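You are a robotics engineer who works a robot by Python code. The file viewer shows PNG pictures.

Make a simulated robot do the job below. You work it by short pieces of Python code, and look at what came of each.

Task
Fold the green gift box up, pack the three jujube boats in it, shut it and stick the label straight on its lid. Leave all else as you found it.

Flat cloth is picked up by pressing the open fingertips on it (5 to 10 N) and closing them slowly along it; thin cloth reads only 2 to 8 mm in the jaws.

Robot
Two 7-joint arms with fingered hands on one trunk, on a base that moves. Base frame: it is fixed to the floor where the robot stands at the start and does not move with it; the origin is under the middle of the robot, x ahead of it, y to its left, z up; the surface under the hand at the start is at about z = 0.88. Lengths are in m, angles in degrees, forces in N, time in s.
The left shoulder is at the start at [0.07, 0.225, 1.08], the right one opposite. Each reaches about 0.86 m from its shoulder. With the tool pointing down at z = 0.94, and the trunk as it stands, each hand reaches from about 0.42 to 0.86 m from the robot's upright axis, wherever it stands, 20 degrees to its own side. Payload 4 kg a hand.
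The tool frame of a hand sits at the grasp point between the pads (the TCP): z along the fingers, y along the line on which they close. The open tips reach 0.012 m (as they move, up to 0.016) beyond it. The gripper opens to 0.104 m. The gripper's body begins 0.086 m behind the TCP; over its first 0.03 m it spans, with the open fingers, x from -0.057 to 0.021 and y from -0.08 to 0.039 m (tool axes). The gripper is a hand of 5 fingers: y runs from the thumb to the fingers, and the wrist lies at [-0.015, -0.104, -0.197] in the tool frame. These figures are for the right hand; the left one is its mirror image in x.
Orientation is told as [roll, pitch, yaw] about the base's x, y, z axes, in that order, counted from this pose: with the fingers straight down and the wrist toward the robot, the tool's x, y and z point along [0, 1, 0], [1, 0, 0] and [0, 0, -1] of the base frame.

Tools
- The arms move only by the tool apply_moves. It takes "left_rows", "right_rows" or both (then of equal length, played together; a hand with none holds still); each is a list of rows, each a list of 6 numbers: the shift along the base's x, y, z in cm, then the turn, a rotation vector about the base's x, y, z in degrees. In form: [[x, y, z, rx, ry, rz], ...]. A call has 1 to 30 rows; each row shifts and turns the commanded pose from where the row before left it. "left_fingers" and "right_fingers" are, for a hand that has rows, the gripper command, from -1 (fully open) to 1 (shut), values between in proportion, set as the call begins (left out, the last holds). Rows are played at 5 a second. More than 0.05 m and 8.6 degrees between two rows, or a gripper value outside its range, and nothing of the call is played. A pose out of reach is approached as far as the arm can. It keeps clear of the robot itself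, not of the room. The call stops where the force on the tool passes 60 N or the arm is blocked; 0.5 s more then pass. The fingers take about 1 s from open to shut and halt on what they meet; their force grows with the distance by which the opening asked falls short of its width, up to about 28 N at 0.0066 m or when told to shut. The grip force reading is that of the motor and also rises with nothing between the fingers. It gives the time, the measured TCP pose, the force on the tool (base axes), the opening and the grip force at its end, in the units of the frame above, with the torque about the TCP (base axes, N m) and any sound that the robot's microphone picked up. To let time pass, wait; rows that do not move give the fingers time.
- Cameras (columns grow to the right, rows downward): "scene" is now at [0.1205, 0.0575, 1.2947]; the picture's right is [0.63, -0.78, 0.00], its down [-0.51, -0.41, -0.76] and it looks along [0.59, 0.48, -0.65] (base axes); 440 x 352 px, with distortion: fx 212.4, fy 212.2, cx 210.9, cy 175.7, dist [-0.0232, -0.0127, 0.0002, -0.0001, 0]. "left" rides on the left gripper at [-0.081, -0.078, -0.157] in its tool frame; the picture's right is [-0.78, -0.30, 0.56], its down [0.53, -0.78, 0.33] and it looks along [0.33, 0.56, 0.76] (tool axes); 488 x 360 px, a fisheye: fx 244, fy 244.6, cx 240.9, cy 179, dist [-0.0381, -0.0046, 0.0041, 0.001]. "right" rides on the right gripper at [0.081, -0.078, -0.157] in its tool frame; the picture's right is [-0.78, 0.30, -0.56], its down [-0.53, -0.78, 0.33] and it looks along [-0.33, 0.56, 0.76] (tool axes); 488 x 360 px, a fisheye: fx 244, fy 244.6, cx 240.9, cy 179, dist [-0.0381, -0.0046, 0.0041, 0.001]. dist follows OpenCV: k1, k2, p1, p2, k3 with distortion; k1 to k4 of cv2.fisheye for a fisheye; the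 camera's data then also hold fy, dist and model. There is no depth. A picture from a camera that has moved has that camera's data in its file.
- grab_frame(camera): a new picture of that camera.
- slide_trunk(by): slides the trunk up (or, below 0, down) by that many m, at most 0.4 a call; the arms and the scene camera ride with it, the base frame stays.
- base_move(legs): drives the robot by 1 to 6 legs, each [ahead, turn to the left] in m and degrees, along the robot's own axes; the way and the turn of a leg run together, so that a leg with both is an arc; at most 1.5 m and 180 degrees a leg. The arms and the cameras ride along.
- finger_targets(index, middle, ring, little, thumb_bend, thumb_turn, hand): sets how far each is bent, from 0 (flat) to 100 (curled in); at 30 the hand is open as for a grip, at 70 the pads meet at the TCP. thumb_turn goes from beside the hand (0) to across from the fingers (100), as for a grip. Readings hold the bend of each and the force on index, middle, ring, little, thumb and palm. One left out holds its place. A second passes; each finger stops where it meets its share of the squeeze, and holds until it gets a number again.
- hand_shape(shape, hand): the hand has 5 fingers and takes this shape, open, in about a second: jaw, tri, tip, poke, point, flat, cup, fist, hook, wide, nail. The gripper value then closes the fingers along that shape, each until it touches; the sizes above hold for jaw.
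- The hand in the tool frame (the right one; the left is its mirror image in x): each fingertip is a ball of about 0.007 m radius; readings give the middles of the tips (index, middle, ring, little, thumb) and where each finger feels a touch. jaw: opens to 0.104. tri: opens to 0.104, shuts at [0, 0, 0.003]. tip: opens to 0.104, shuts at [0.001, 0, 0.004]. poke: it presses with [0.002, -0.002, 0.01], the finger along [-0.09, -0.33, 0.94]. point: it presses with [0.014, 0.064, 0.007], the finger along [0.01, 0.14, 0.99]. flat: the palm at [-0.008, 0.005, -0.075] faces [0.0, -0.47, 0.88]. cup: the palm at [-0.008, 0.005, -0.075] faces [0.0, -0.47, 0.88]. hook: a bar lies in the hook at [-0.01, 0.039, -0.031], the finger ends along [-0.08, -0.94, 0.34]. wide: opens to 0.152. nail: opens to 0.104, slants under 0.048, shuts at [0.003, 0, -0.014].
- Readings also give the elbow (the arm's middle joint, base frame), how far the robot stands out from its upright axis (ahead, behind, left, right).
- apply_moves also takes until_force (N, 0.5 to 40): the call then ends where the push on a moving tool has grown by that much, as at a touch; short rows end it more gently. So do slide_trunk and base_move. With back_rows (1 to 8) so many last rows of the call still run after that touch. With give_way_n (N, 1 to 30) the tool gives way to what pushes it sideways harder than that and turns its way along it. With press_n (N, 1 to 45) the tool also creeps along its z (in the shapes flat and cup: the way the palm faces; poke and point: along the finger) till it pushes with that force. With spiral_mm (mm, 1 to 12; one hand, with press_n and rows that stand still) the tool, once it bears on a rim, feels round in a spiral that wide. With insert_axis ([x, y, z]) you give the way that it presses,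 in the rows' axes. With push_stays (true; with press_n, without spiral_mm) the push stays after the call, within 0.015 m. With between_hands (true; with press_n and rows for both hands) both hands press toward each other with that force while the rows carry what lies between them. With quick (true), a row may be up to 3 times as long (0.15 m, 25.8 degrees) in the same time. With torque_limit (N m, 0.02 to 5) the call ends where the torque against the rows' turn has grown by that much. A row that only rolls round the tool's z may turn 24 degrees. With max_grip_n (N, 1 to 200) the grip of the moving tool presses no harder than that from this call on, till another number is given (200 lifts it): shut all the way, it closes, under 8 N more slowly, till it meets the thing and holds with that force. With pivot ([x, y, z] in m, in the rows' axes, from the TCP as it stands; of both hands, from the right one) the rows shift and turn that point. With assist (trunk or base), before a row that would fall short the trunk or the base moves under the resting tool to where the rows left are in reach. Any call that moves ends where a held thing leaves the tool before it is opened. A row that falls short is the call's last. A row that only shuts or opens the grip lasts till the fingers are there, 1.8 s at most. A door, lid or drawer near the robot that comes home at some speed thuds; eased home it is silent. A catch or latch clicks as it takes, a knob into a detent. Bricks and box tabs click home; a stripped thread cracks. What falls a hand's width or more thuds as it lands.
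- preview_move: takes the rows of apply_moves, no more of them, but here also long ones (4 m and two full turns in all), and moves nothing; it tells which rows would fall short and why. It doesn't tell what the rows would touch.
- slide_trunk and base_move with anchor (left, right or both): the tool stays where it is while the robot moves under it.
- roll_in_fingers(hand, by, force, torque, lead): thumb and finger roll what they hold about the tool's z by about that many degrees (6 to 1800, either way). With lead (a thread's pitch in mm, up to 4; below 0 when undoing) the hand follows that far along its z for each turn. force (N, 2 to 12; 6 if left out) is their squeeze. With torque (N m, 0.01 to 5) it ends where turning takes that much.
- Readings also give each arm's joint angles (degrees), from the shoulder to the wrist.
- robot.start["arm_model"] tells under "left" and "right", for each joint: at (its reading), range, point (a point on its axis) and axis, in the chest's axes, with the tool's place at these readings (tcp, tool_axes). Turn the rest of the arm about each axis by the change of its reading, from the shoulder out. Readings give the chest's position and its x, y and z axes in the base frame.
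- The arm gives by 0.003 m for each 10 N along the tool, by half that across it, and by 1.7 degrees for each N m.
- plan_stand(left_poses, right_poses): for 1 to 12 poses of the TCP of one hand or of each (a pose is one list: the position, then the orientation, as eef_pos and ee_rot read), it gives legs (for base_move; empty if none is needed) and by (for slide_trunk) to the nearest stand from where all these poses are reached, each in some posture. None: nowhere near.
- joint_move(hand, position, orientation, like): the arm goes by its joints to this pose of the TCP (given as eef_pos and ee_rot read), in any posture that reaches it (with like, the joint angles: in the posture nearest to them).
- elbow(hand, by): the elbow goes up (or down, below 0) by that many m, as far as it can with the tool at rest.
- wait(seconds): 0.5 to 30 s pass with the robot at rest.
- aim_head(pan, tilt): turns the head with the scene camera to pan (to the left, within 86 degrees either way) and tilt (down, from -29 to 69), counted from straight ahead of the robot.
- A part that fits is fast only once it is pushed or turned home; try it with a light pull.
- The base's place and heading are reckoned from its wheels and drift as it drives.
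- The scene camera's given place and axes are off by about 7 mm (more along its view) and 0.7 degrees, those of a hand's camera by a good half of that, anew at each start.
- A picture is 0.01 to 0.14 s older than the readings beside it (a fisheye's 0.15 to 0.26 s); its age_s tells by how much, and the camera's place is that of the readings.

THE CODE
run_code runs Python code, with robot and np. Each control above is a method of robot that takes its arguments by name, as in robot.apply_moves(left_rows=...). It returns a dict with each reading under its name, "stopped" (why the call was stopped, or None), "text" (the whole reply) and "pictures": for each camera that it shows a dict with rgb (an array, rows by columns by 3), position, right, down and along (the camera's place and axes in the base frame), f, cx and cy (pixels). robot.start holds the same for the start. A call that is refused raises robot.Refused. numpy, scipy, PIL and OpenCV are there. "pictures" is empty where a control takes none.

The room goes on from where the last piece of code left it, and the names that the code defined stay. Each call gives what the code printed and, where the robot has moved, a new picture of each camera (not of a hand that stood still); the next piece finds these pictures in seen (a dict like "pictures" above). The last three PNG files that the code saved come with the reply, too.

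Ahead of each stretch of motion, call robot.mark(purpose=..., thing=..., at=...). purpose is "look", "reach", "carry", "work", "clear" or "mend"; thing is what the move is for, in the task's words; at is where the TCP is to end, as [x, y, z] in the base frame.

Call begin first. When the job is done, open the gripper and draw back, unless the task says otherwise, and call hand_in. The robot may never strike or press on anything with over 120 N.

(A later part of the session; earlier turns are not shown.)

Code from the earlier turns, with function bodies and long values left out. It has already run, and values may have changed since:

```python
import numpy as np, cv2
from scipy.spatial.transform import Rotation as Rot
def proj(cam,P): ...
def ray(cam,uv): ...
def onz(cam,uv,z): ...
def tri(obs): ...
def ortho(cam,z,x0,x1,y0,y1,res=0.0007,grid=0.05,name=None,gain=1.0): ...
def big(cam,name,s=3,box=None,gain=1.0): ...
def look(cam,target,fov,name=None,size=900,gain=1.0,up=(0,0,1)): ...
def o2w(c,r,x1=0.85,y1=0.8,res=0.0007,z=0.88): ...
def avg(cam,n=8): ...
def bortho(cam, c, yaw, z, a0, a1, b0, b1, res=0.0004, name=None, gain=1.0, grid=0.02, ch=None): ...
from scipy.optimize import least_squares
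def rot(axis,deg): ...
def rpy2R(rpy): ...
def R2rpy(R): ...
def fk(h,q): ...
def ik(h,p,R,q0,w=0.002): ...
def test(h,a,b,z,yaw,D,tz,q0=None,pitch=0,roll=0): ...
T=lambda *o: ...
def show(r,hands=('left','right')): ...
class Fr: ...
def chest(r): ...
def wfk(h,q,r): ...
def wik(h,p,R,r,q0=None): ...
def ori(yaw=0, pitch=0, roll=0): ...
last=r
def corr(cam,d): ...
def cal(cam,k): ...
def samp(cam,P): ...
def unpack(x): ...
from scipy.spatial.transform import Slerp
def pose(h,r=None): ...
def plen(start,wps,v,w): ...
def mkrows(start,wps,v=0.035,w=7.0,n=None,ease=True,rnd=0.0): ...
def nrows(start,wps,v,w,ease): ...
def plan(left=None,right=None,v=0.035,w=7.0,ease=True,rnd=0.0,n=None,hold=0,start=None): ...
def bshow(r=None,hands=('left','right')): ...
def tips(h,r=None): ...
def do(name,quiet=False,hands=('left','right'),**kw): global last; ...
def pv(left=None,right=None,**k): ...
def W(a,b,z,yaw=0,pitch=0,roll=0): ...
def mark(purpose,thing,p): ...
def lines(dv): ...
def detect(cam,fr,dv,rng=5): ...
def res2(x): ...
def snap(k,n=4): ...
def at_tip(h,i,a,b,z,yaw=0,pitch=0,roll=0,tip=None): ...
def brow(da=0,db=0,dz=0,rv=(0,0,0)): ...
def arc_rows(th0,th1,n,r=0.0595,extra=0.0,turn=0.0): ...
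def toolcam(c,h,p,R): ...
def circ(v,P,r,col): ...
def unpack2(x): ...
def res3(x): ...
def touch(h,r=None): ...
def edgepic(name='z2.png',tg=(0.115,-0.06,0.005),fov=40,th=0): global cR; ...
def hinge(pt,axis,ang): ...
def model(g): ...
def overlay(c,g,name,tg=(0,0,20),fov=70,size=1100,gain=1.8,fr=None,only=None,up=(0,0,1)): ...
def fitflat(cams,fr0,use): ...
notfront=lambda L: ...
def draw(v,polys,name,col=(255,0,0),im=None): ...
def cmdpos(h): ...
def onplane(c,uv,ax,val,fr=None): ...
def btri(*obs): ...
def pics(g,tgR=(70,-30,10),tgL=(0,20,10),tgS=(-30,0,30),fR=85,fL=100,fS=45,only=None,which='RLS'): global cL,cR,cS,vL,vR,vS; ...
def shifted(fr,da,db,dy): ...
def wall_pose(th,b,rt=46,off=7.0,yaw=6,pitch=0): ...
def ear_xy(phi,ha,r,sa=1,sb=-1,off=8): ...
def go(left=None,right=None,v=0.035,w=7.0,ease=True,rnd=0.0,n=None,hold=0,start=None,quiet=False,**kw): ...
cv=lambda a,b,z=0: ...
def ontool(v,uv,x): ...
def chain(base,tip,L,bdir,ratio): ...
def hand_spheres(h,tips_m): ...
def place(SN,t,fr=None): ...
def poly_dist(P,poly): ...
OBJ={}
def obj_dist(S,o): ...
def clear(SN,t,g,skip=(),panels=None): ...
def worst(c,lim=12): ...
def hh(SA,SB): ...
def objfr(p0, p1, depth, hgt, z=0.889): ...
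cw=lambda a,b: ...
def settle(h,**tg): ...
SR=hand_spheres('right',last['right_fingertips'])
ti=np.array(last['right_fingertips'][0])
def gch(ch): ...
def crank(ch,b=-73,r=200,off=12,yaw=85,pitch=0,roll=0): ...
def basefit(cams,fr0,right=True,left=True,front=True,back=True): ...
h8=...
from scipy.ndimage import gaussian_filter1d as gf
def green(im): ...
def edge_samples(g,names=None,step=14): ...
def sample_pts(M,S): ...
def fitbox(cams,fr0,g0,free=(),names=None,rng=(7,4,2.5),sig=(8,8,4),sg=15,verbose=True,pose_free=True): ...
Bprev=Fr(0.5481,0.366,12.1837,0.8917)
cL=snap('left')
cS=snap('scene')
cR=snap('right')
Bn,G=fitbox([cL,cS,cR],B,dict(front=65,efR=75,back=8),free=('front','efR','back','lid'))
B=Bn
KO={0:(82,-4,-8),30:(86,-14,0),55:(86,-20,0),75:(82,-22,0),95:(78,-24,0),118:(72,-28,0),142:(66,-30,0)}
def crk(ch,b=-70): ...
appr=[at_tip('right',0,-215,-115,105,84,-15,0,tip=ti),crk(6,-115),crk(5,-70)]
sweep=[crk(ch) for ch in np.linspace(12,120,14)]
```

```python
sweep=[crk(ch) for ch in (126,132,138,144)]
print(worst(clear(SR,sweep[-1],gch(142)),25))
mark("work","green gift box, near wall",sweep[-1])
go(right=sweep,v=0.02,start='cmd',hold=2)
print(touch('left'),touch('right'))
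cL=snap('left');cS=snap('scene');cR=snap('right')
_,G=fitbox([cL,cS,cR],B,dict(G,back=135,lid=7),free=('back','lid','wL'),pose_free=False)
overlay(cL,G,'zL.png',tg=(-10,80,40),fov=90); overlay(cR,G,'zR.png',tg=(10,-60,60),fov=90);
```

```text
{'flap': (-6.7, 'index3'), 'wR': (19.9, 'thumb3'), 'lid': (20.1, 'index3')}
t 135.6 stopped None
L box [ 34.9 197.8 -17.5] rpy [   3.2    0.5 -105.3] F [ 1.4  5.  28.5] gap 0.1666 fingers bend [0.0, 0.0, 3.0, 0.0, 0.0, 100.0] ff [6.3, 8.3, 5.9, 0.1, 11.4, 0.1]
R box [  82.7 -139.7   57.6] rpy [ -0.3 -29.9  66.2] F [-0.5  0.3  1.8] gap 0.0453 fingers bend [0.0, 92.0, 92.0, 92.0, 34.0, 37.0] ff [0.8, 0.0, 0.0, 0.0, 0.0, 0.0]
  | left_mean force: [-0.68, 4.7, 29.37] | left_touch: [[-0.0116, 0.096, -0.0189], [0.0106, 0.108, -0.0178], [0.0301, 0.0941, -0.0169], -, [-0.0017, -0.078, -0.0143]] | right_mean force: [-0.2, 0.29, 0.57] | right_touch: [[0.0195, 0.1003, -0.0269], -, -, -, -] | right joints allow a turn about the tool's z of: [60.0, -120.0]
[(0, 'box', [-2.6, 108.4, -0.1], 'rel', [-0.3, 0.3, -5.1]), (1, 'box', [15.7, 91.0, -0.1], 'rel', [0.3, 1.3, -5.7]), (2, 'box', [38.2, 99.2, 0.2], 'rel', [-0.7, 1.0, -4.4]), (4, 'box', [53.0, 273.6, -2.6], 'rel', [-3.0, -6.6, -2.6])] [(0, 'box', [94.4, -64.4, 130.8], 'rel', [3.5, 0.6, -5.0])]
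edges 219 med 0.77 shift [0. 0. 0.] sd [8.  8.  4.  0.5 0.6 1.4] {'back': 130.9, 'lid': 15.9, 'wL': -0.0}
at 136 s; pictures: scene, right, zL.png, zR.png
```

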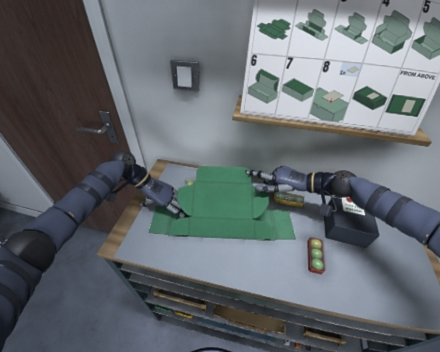

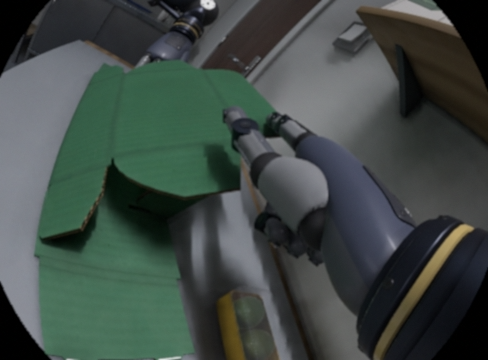

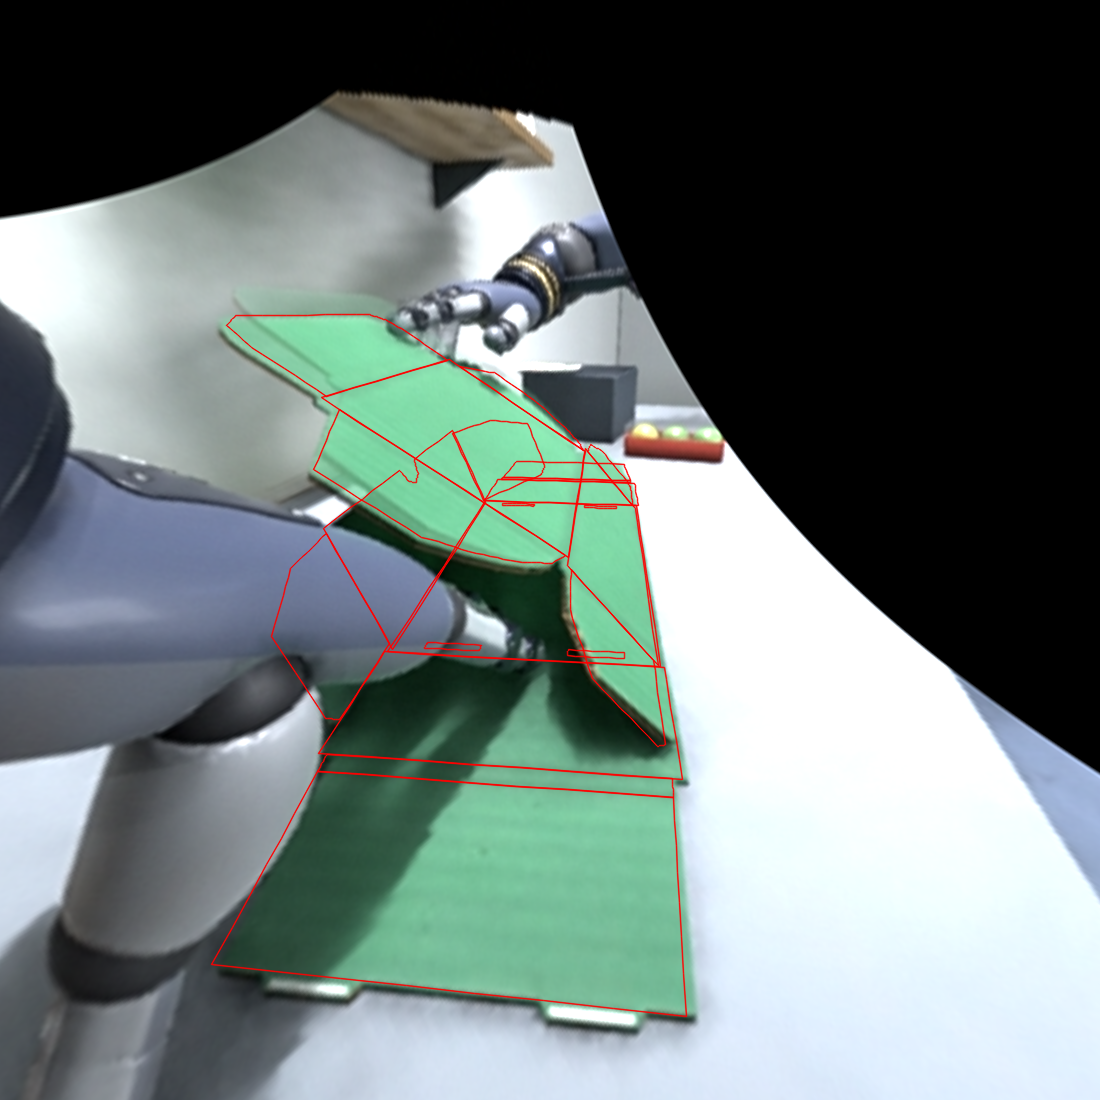

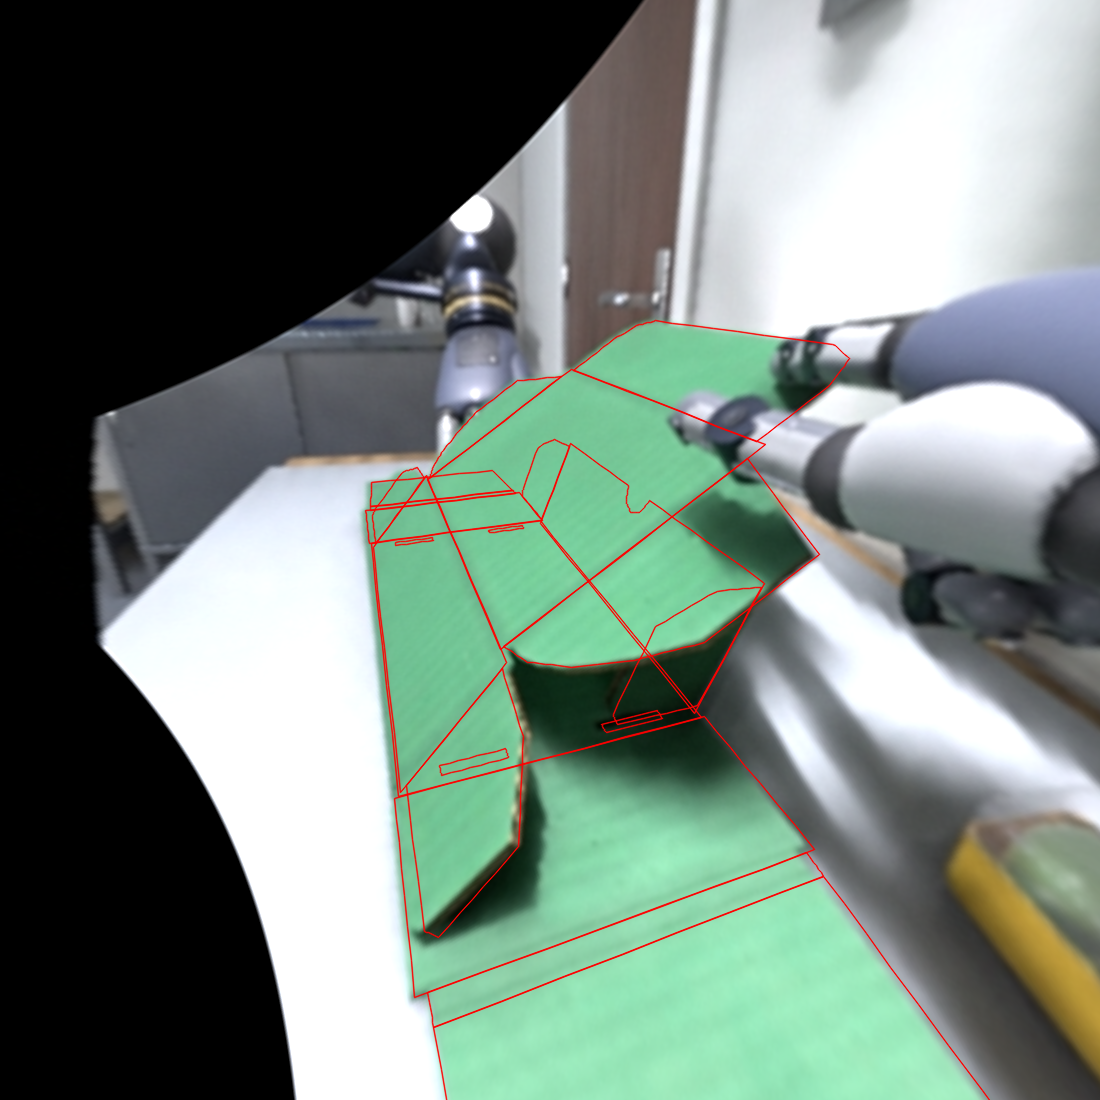

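```python
def eo(a,b,z=27,yaw=85,pitch=-10): return at_tip('right',0,a,b,z,yaw,pitch,0,tip=ti)
back=[crk(ch) for ch in (125,105,85,68)]+[crk(57,-85),at_tip('right',0,-160,-150,125,86,-16,0,tip=ti),eo(-125,-165,60),eo(-100,-150,32)]
g1=dict(G,back=66,lid=3)
for t in back[4:]: print(worst(clear(SR,t,g1),20))
mark("clear","green gift box, lid",back[-1])
go(right=back,v=0.035,rnd=0.4,start='cmd')
cL=snap('left');cS=snap('scene');cR=snap('right')
Bn,Gn=fitbox([cL,cS,cR],B,g1,free=('back','lid','front','efR'),rng=(12,7,4,2.5))
overlay(cL,Gn,'zL.png',tg=(-10,80,40),fov=90,fr=Bn); overlay(cR,Gn,'zR.png',tg=(-60,-80,60),fov=100,fr=Bn); overlay(cS,Gn,'zS.png',tg=(-50,0,40),fov=50,size=900,gain=1.4,fr=Bn);
```

```text
{}
{}
{'red': (4.7, 'middle2')}
{'red': (-15.1, 'middle3'), 'ebR': (18.0, 'index3'), 'table': (18.7, 'middle2')}
t 139.7 stopped None
L box [ 32.4 197.8 -17.2] rpy [   3.6    0.4 -105.2] F [ 2.4  3.2 27.6] gap 0.1664 fingers bend [0.0, 0.0, 3.0, 0.0, 0.0, 100.0] ff [5.4, 9.3, 4.3, 0.1, 11.1, 0.0]
R box [ -93.8 -238.4    3.4] rpy [-1.1 -9.7 85.2] F [-7.4  1.  24.4] gap 0.0481 fingers bend [0.0, 96.0, 92.0, 93.0, 34.0, 39.0] ff [0.0, 21.3, 3.6, 0.0, 0.0, 0.0]
  | left_touch: [[-0.0098, 0.0962, -0.0198], [0.0108, 0.1077, -0.0181], [0.0308, 0.0933, -0.017], -, [0.0003, -0.0777, -0.014]] | right_touch: [-, [-0.0084, -0.0077, -0.0284], [-0.0251, -0.0085, -0.028], -, -] | right joints allow a turn about the tool's z of: [30.0, -140.0]
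edges 215 med 0.81 shift [-2.2  0.  -0.1] sd [0.3 0.2 0.1 0.5 0.7 1.4 1.5] {'back': 68.6, 'lid': -0.0, 'front': 63.4, 'efR': 79.5}
at 140 s; pictures: scene, right, zL.png, zR.png, zS.png
```

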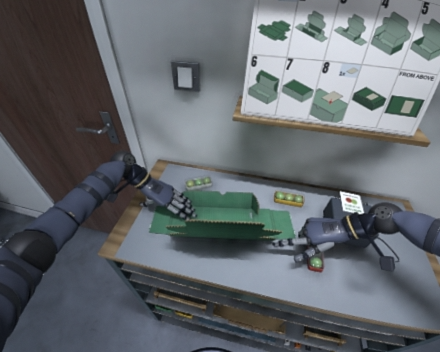

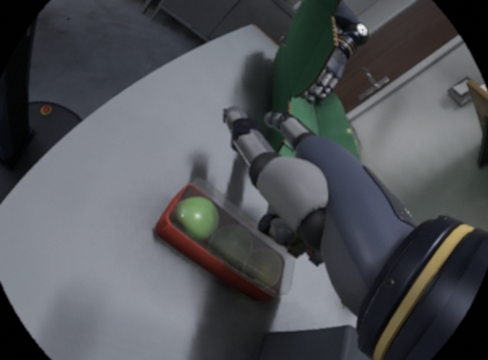

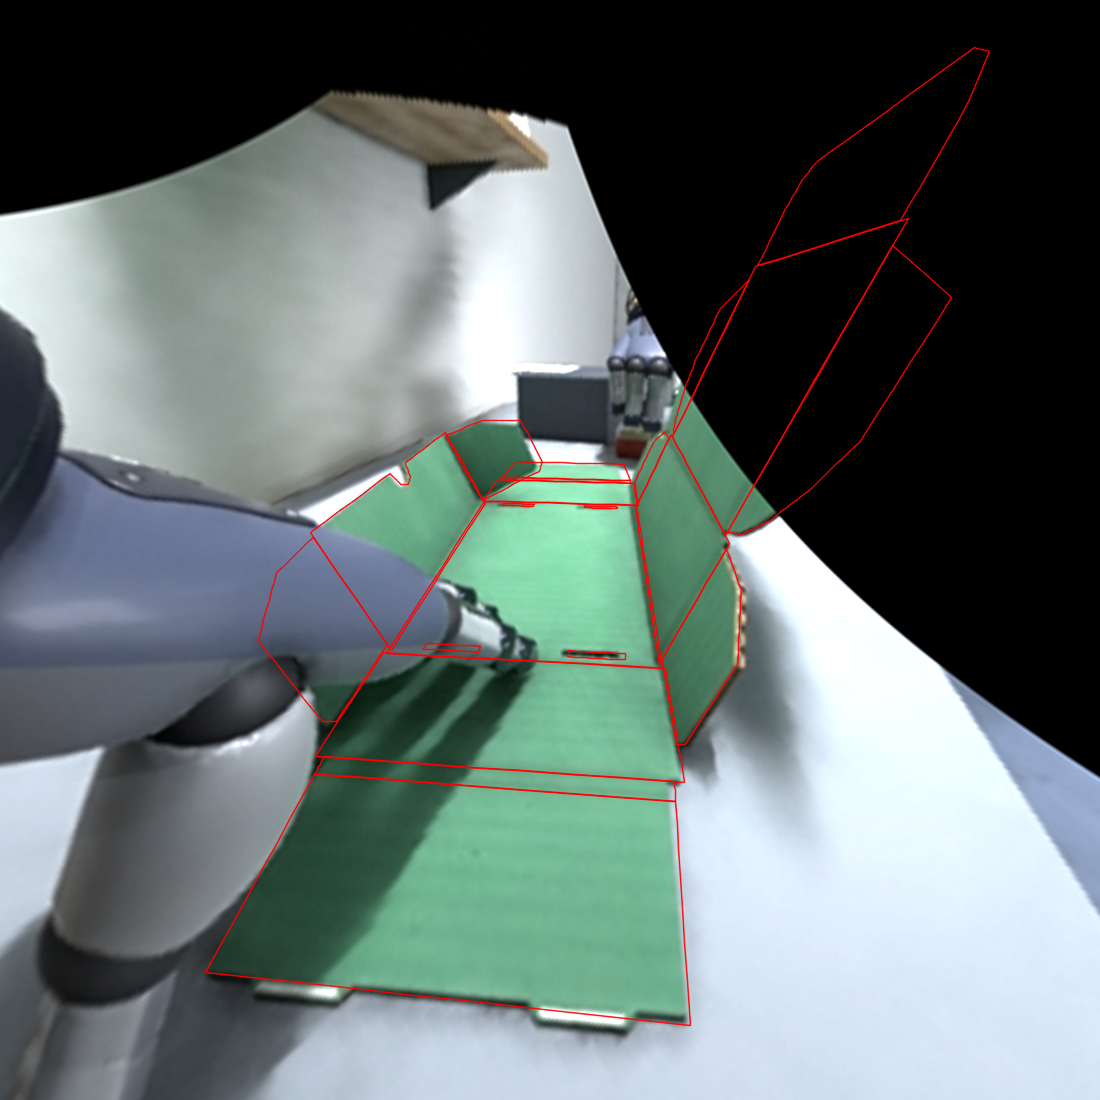

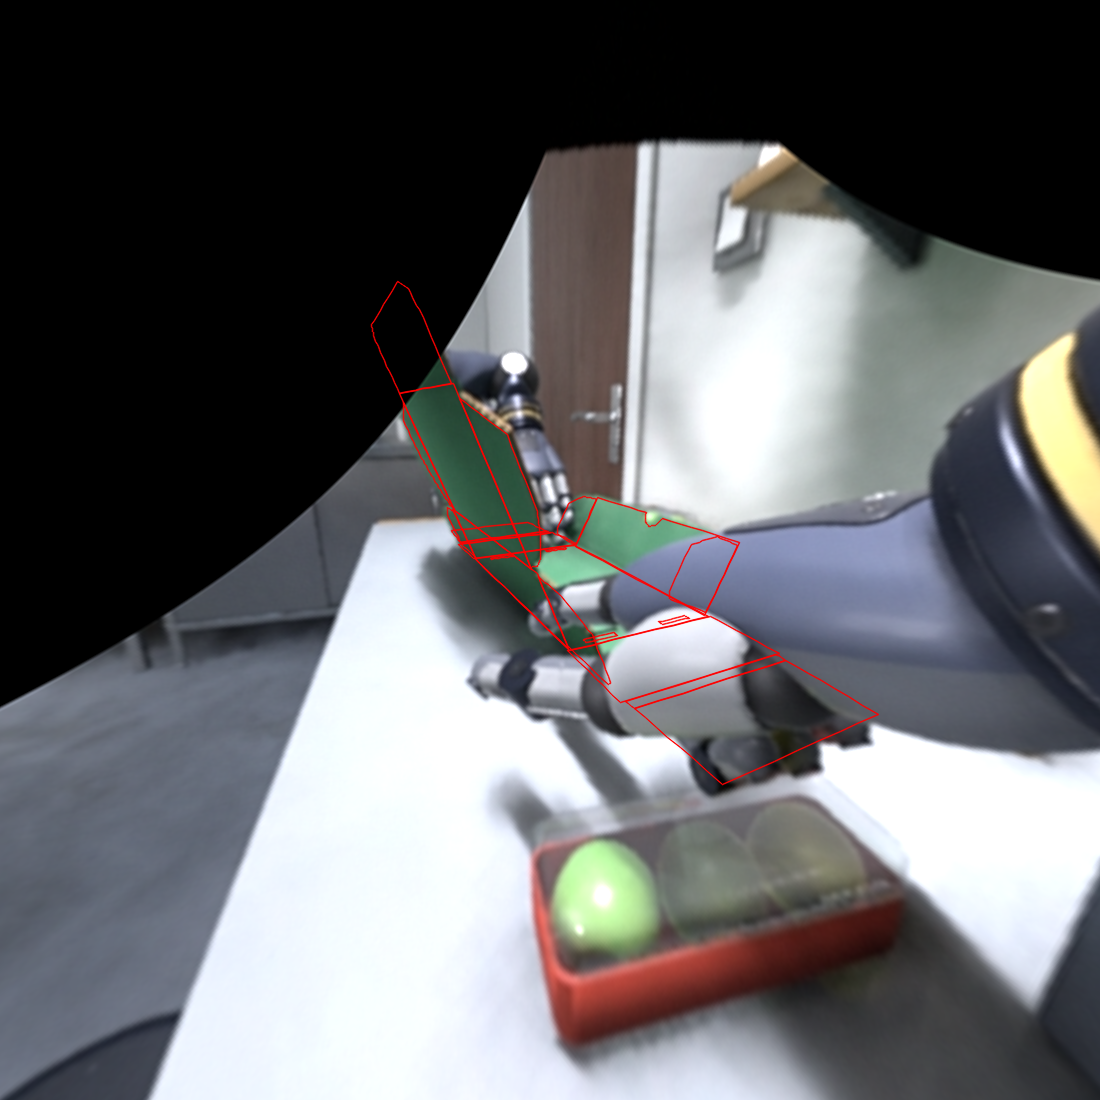

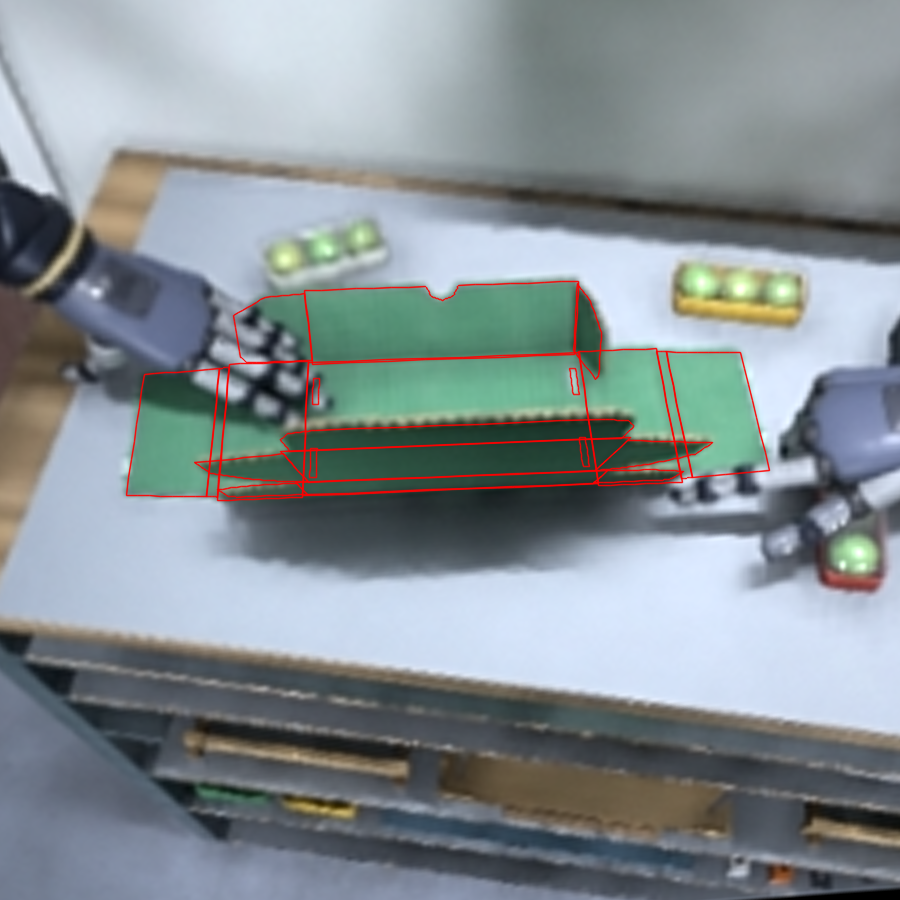

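```python
def chk(h,wps,gs=None,skip=(),lim=2,start=None,SN=None,panels=None,other=True,n=4,ignore=(),verbose=True):
    SN=SN or hand_spheres(h,last[h+'_fingertips']); P=[start or pose(h)]+list(wps); W_={}
    oh='left' if h=='right' else 'right'; SO=place(hand_spheres(oh,last[oh+'_fingertips']),pose(oh))
    for i in range(len(wps)):
        g=gs[i] if isinstance(gs,list) else gs
        sl=Slerp([0,1],Rot.from_matrix([P[i][1],P[i+1][1]]))
        for s in (np.linspace(0,1,n+1)[1:] if not isinstance(gs,list) else [1.0]):
            t=(P[i][0]*(1-s)+P[i+1][0]*s,sl(s).as_matrix()); c=clear(SN,t,g,skip,panels)
            if other: d=hh(place(SN,t),SO); c['otherhand']=(d[0],d[1]+'/'+d[2])
            for k,v in c.items():
                if k not in ignore and (k not in W_ or v[0]<W_[k][0]): W_[k]=v+(i,)
    ok=all(v[0]>=lim for v in W_.values())
    if verbose: print('clear' if ok else 'NOT CLEAR',worst(W_,12))
    return ok
B,G=Bn,dict(Gn,efR=76,front=66)
t=eo(-98,-148,40,85,10)
mark("mend","red jujube boat, lift off it",t)
go(right=[t],start='cmd',w=6)
def ge(phi,back): return dict(G,ebR=phi,back=back)
steps=[(0,-62,41,10,82),(20,-58,41,10,92),(40,-59,40,8,90),(60,-61,40,4,85),(80,-65,39,0,78),(100,-69,38,-4,72),(120,-73,37,-8,66),(140,-75,36,-10,62)]
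wp=[eo(-86,-139,27,85,10)]+[eo(*ear_xy(f,ha,r_,sa=-1),27,85,p_) for f,ha,r_,p_,bk in steps]
chk('right',wp,[G]+[ge(f,bk) for f,ha,r_,p_,bk in steps],skip=[('ebR',['index3','index2'])])
cR=snap('right'); look(cR,B.w([-0.08,-0.265,0.02]),50,'z1.png',gain=1.6);
```

```text
t 142.2 stopped None
L box [ 35.8 198.  -18.2] rpy [   3.3    0.3 -105.3] F [ 0.3  4.9 28.8] gap 0.1665 fingers bend [0.0, 0.0, 3.0, 0.0, 0.0, 100.0] ff [6.0, 8.6, 5.4, 0.1, 11.3, 0.0]
R box [ -91.2 -246.5   36.1] rpy [-0.3 10.3 84.9] F [0.3 1.1 0.1] gap 0.0481 fingers bend [0.0, 92.0, 92.0, 93.0, 35.0, 37.0] ff [0.0, 0.0, 0.1, 0.0, 0.0, 0.1]
  | left_touch: [[-0.0106, 0.0955, -0.0201], [0.0109, 0.1086, -0.0188], [0.0299, 0.0944, -0.0175], -, [-0.0009, -0.0781, -0.0136]] | right joints allow a turn about the tool's z of: [170.0, -160.0]
clear {'iR': (10.1, 'middle2', 8), 'tR': (10.5, 'middle2', 8), 'red': (11.8, 'middle2', 0)}
at 142 s; pictures: scene, right, z1.png
```

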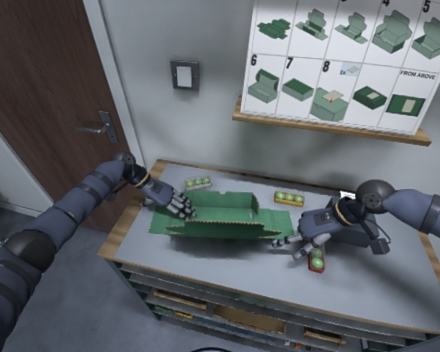

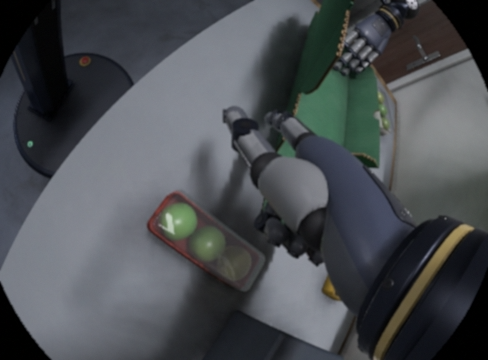

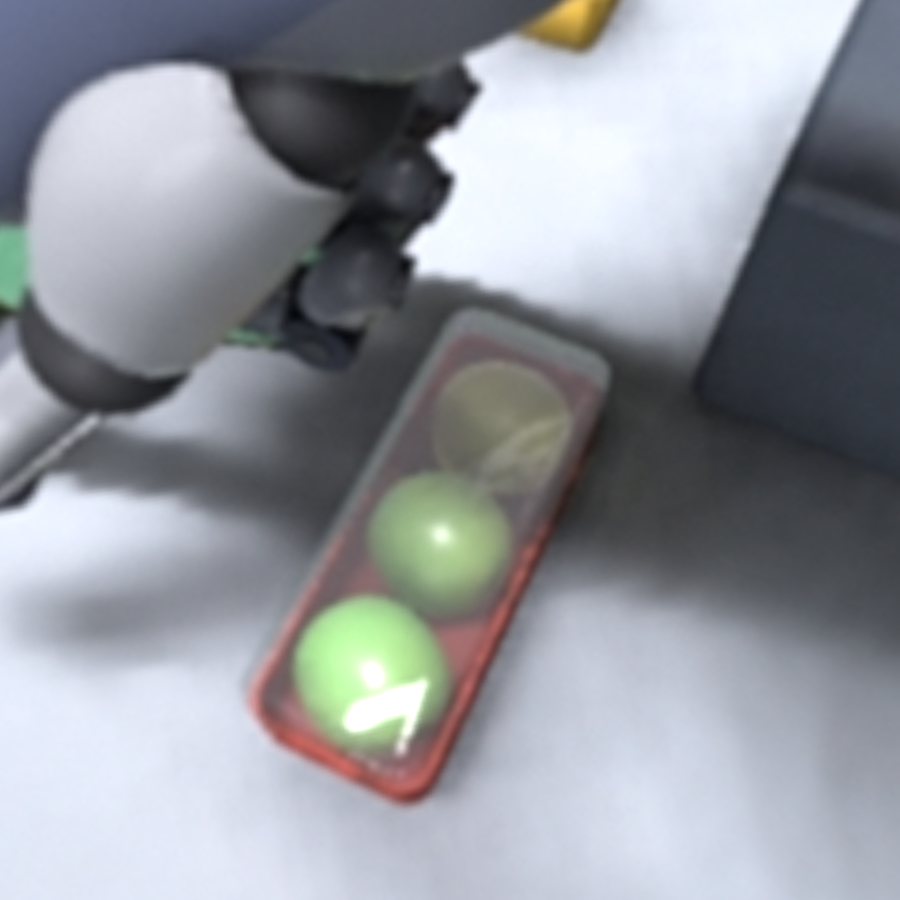

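```python
import inspect
print(B.__dict__)
for p in wp: print((B.b(p[0]+p[1]@ti)*1000).round(0) if hasattr(B,'b') else p[0])
mark("work","green gift box, near right ear",wp[-1]); r=go(right=wp,v=0.011,start='cmd',hold=2)
pics({**G,'ebR':140},tgR=(-50,-80,30),which='RS')
```

```text
{'o': array([0.55343108, 0.36437003, 0.8917    ]), 'yaw': np.float64(14.572702329465363), 'R': array([[ 0.96782916, -0.25160828,  0.        ],
       [ 0.25160828,  0.96782916,  0.        ],
       [ 0.        ,  0.        ,  1.        ]])}
[0.5332664  0.11557592 0.91379747]
[0.54928004 0.11756921 0.91379747]
[0.56725631 0.12197022 0.91379747]
[0.57752876 0.13053869 0.91044976]
[0.58393251 0.14218626 0.90378855]
[0.58293277 0.15592071 0.8972    ]
[0.57714571 0.17001026 0.89071619]
[0.56699908 0.18289111 0.88436872]
[0.55556543 0.19243285 0.8812558 ]
t 146.0 stopped None
L box [ 35.9 197.9 -18.1] rpy [   3.3    0.3 -105.3] F [-0.6  4.3 29.5] gap 0.1665 fingers bend [0.0, 0.0, 3.0, 0.0, 0.0, 100.0] ff [5.6, 9.4, 5.0, 0.0, 12.1, 0.0]
R box [ -40.1 -167.9  -10.8] rpy [-0.1 -9.9 84.9] F [-0.4 -0.6 -0.1] gap 0.0536 fingers bend [0.0, 92.0, 92.0, 93.0, 34.0, 39.0] ff [0.5, 0.0, 0.1, 0.0, 0.0, 0.0]
  | left_mean force: [-1.39, 4.44, 29.3] | left_touch: [[-0.011, 0.096, -0.0187], [0.0096, 0.1077, -0.0175], [0.0298, 0.0938, -0.0171], -, [-0.0005, -0.0781, -0.014]] | right_mean force: [0.51, -0.27, 0.5] | right_touch: [[0.0124, 0.1083, -0.0305], -, -, -, -] | right joints allow a turn about the tool's z of: [20.0, -140.0]
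at 147 s; pictures: scene, right, zR.png, zS.png
```

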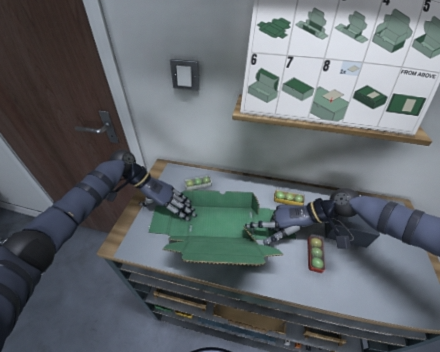

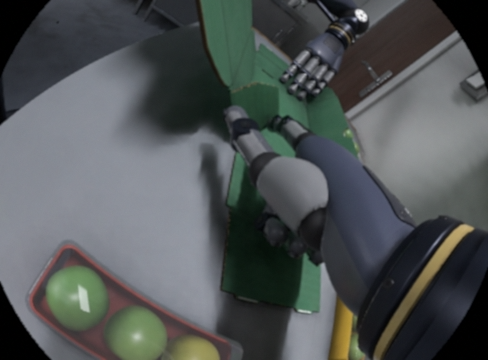

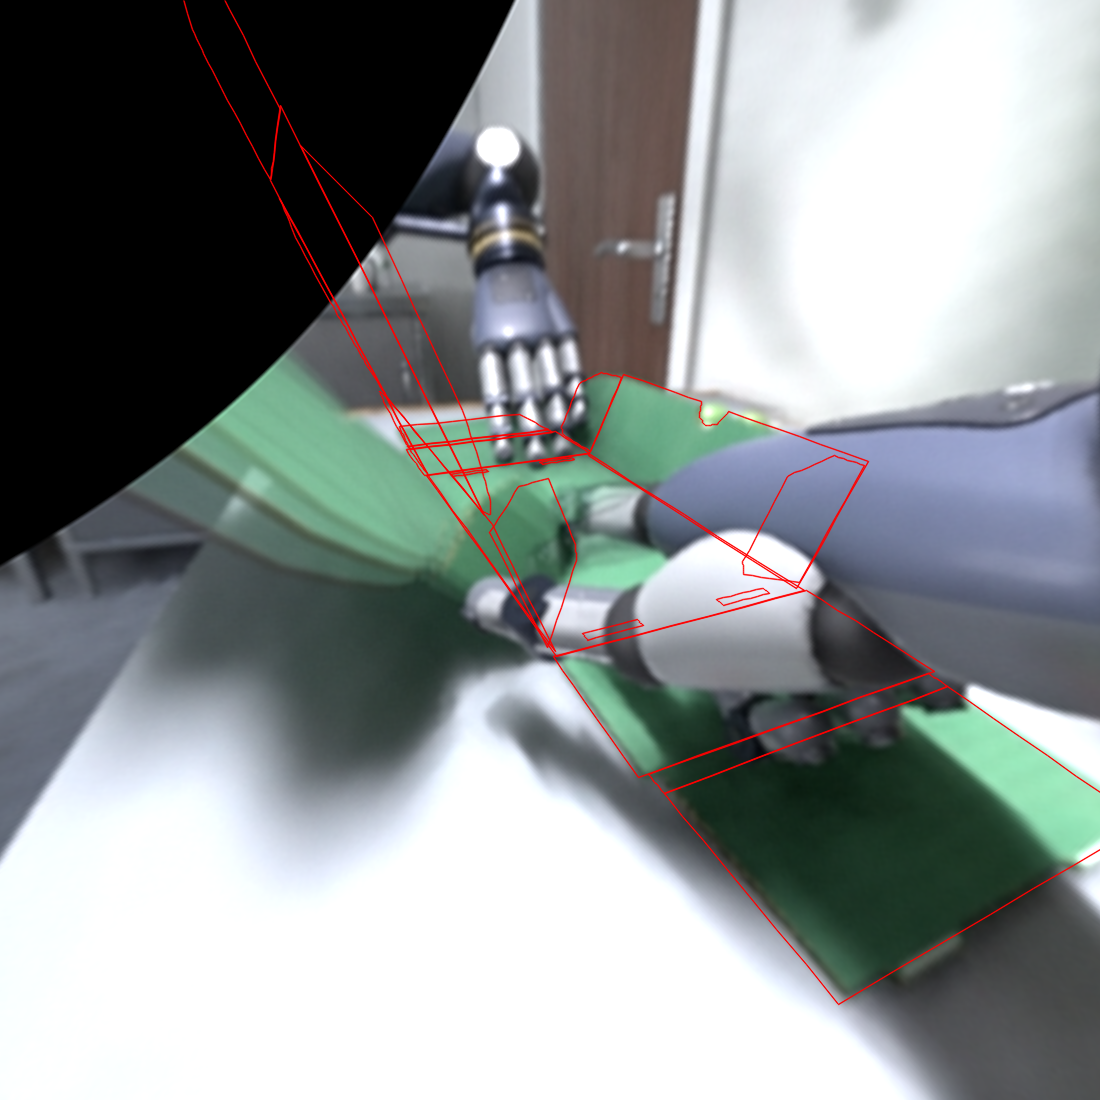

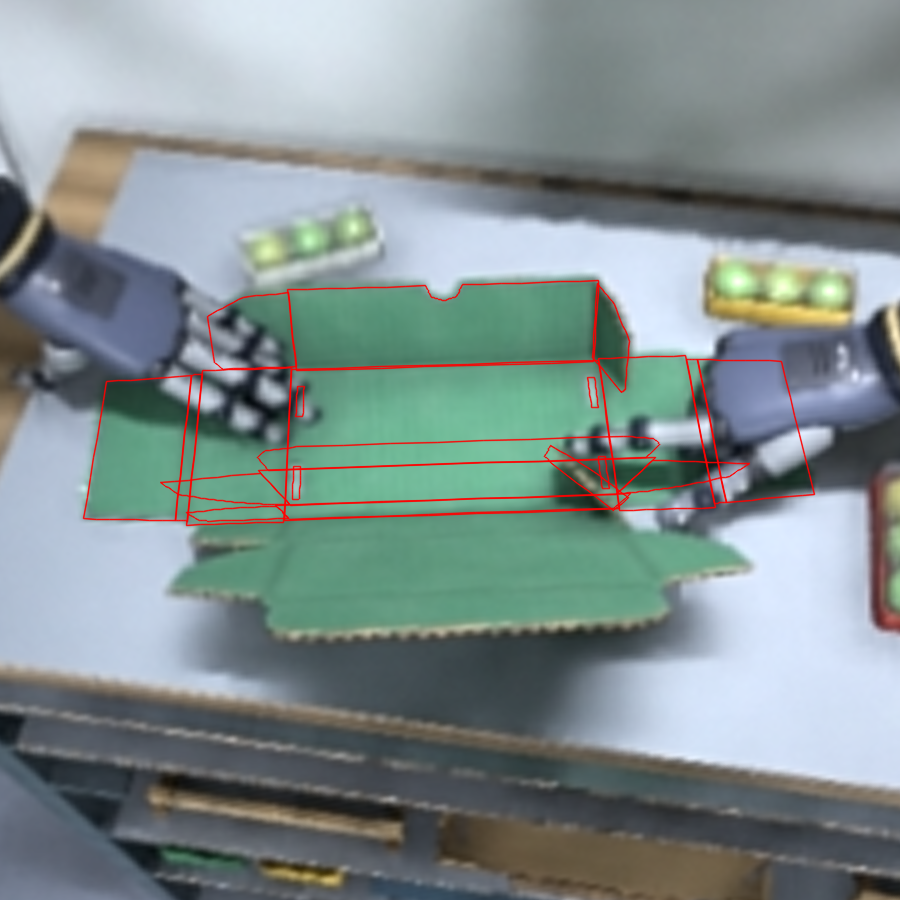

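```python
g0={**G,'back':45,'ebR':130}
try:
    fr,g=fitbox([cR,cS],B,g0,free=('back','ebR','lid'),rng=(14,8,4,2.5),pose_free=False)
    print(g)
except Exception as e: print(e); g=g0
overlay(cR,g,'zR.png',tg=(-50,-80,30),fov=70); overlay(cS,g,'zS.png',tg=(-50,-50,30),fov=35,gain=1.4,size=900)
print([n for n in dir(B) if not n.startswith('_')])
print(tips('right'))
```

```text
edges 112 med 0.83 shift [0. 0. 0.] sd [8.  8.  4.  0.7 2.6 1.1] {'back': 50.3, 'ebR': 136.7, 'lid': -10.8}
{'front': 66, 'efR': 76, 'back': np.float64(50.31559457130223), 'lid': np.float64(-10.826974678042458), 'wL': np.float64(-0.006360584592919332), 'ebR': np.float64(136.6846132869988)}
['R', 'l', 'o', 'w', 'yaw']
[[ -39.6  -72.2   40.9]
 [ -31.7 -189.1   29.1]
 [ -18.1 -193.5   32.9]
 [  -2.  -197.3   39. ]
 [ -84.9 -124.1   38.6]]
at 147 s; pictures: zR.png, zS.png
```

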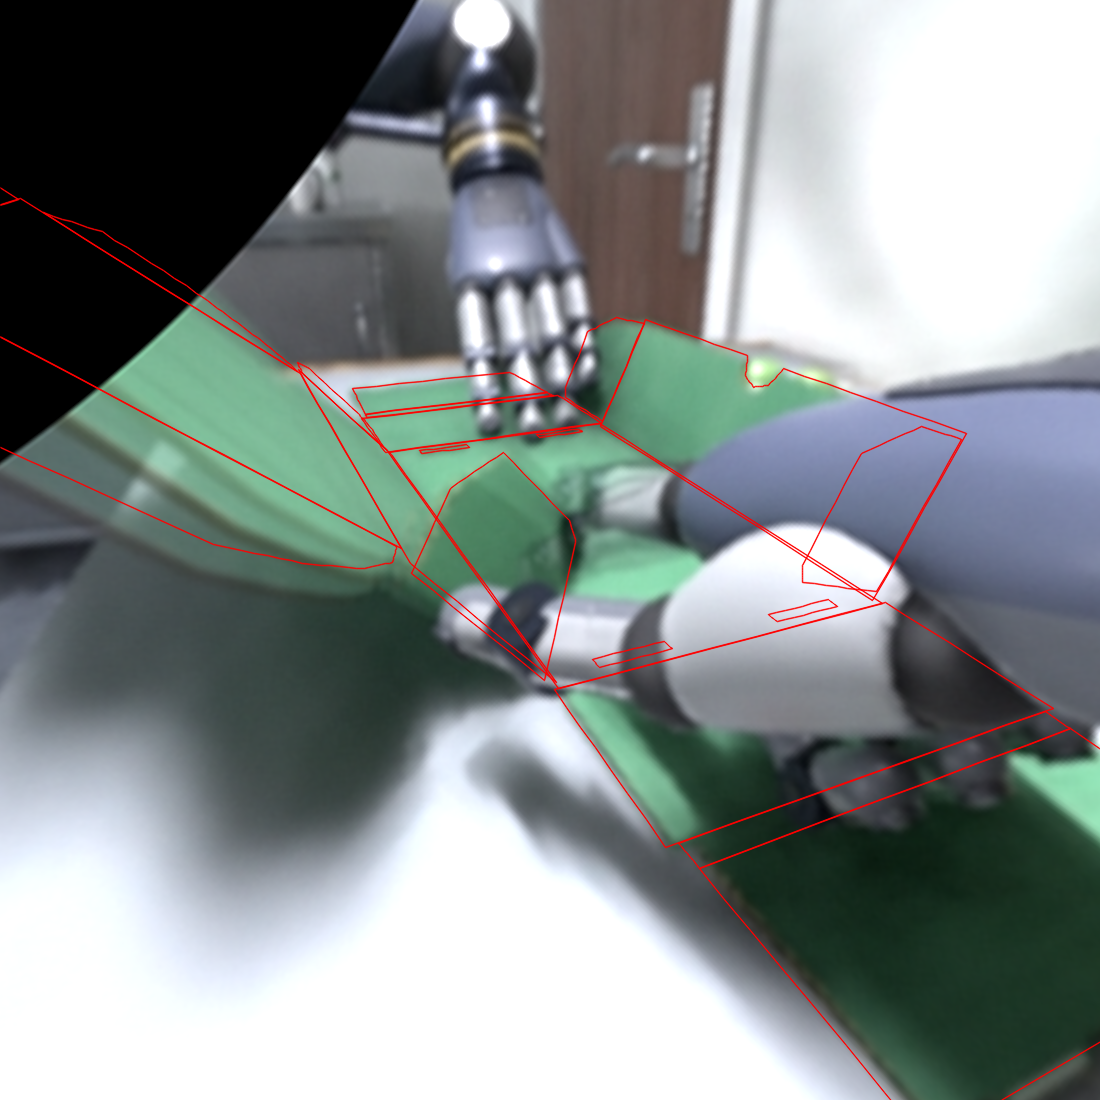

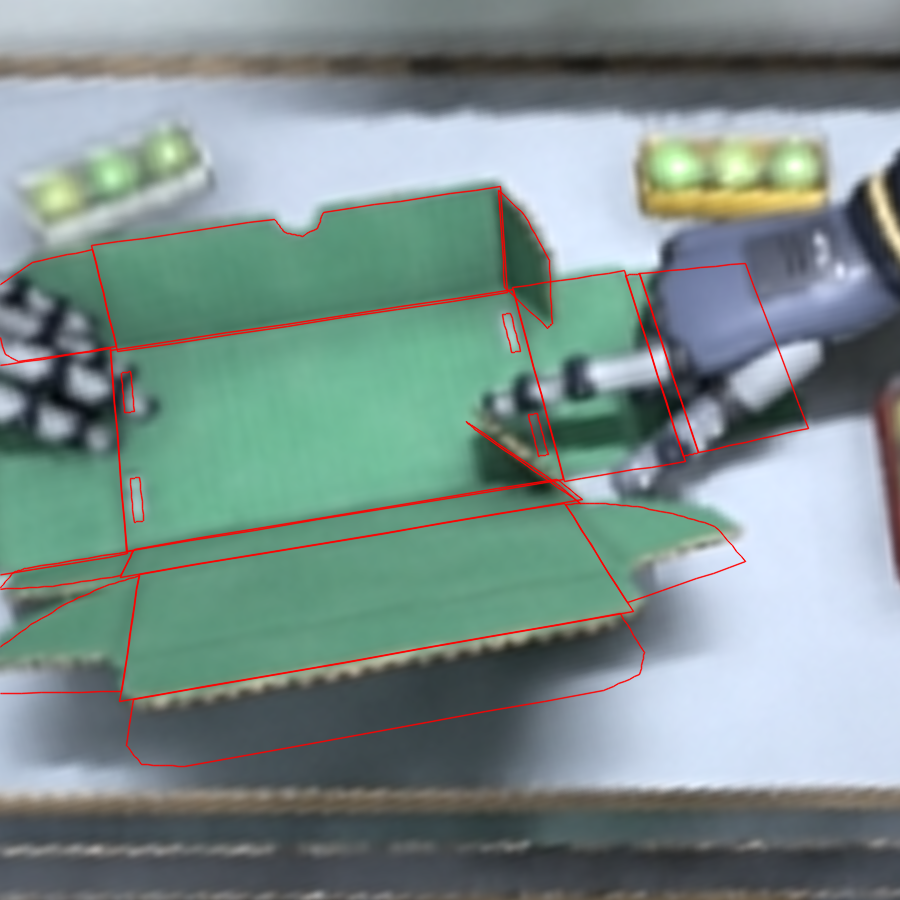

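```python
cR=snap('right'); cS=snap('scene')
fr,g=fitbox([cR,cS],B,{**G,'back':48,'ebR':135,'lid':0},free=('back','ebR'),rng=(8,4,2.5),pose_free=False)
overlay(cR,g,'zR.png',tg=(-50,-80,30),fov=70); overlay(cS,g,'zS.png',tg=(-50,-50,30),fov=35,gain=1.4,size=900)
for p in wp: print((B.l(p[0]+p[1]@ti)*1000).round(0), (B.l(p[0])*1000).round(0))
print(OBJ)
```

```text
edges 127 med 0.78 shift [0. 0. 0.] sd [8.  8.  4.  0.1 2.9] {'back': 48.9, 'ebR': 134.0}
[ -86. -139.   27.] [ -82. -236.   22.]
[ -70. -141.   27.] [ -66. -238.   22.]
[ -51. -141.   27.] [ -48. -238.   22.]
[ -39. -136.   27.] [ -36. -232.   19.]
[ -30. -127.   27.] [ -26. -223.   12.]
[ -28. -115.   27.] [ -24. -209.    6.]
[ -30. -101.   27.] [ -26. -194.   -1.]
[-37. -89.  27.] [ -33. -179.   -7.]
[-46. -78.  27.] [ -41. -167.  -10.]
{'table': (<Fr object at 0x7f95d79b1430>, array([220.        , 490.37139231,  25.        ])), 'yellow': (<Fr object at 0x7f95d79b37d0>, array([22.        , 50.81830379, 21.        ])), 'white': (<Fr object at 0x7f95d79b0fb0>, array([22., 50., 21.])), 'red': (<Fr object at 0x7f95d7a2dc10>, array([52.        , 22.27666941, 21.        ])), 'disp': (<Fr object at 0x7f95d7a2c110>, array([62.5       , 60.05418631, 36.        ])), 'shelf': (<Fr object at 0x7f95d7a2c0b0>, array([ 50.        , 253.29084073, 150.        ])), 'wall': (<Fr object at 0x7f95d7a2c290>, array([ 50.        , 501.71929403, 500.        ]))}
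at 147 s; pictures: zR.png, zS.png
```

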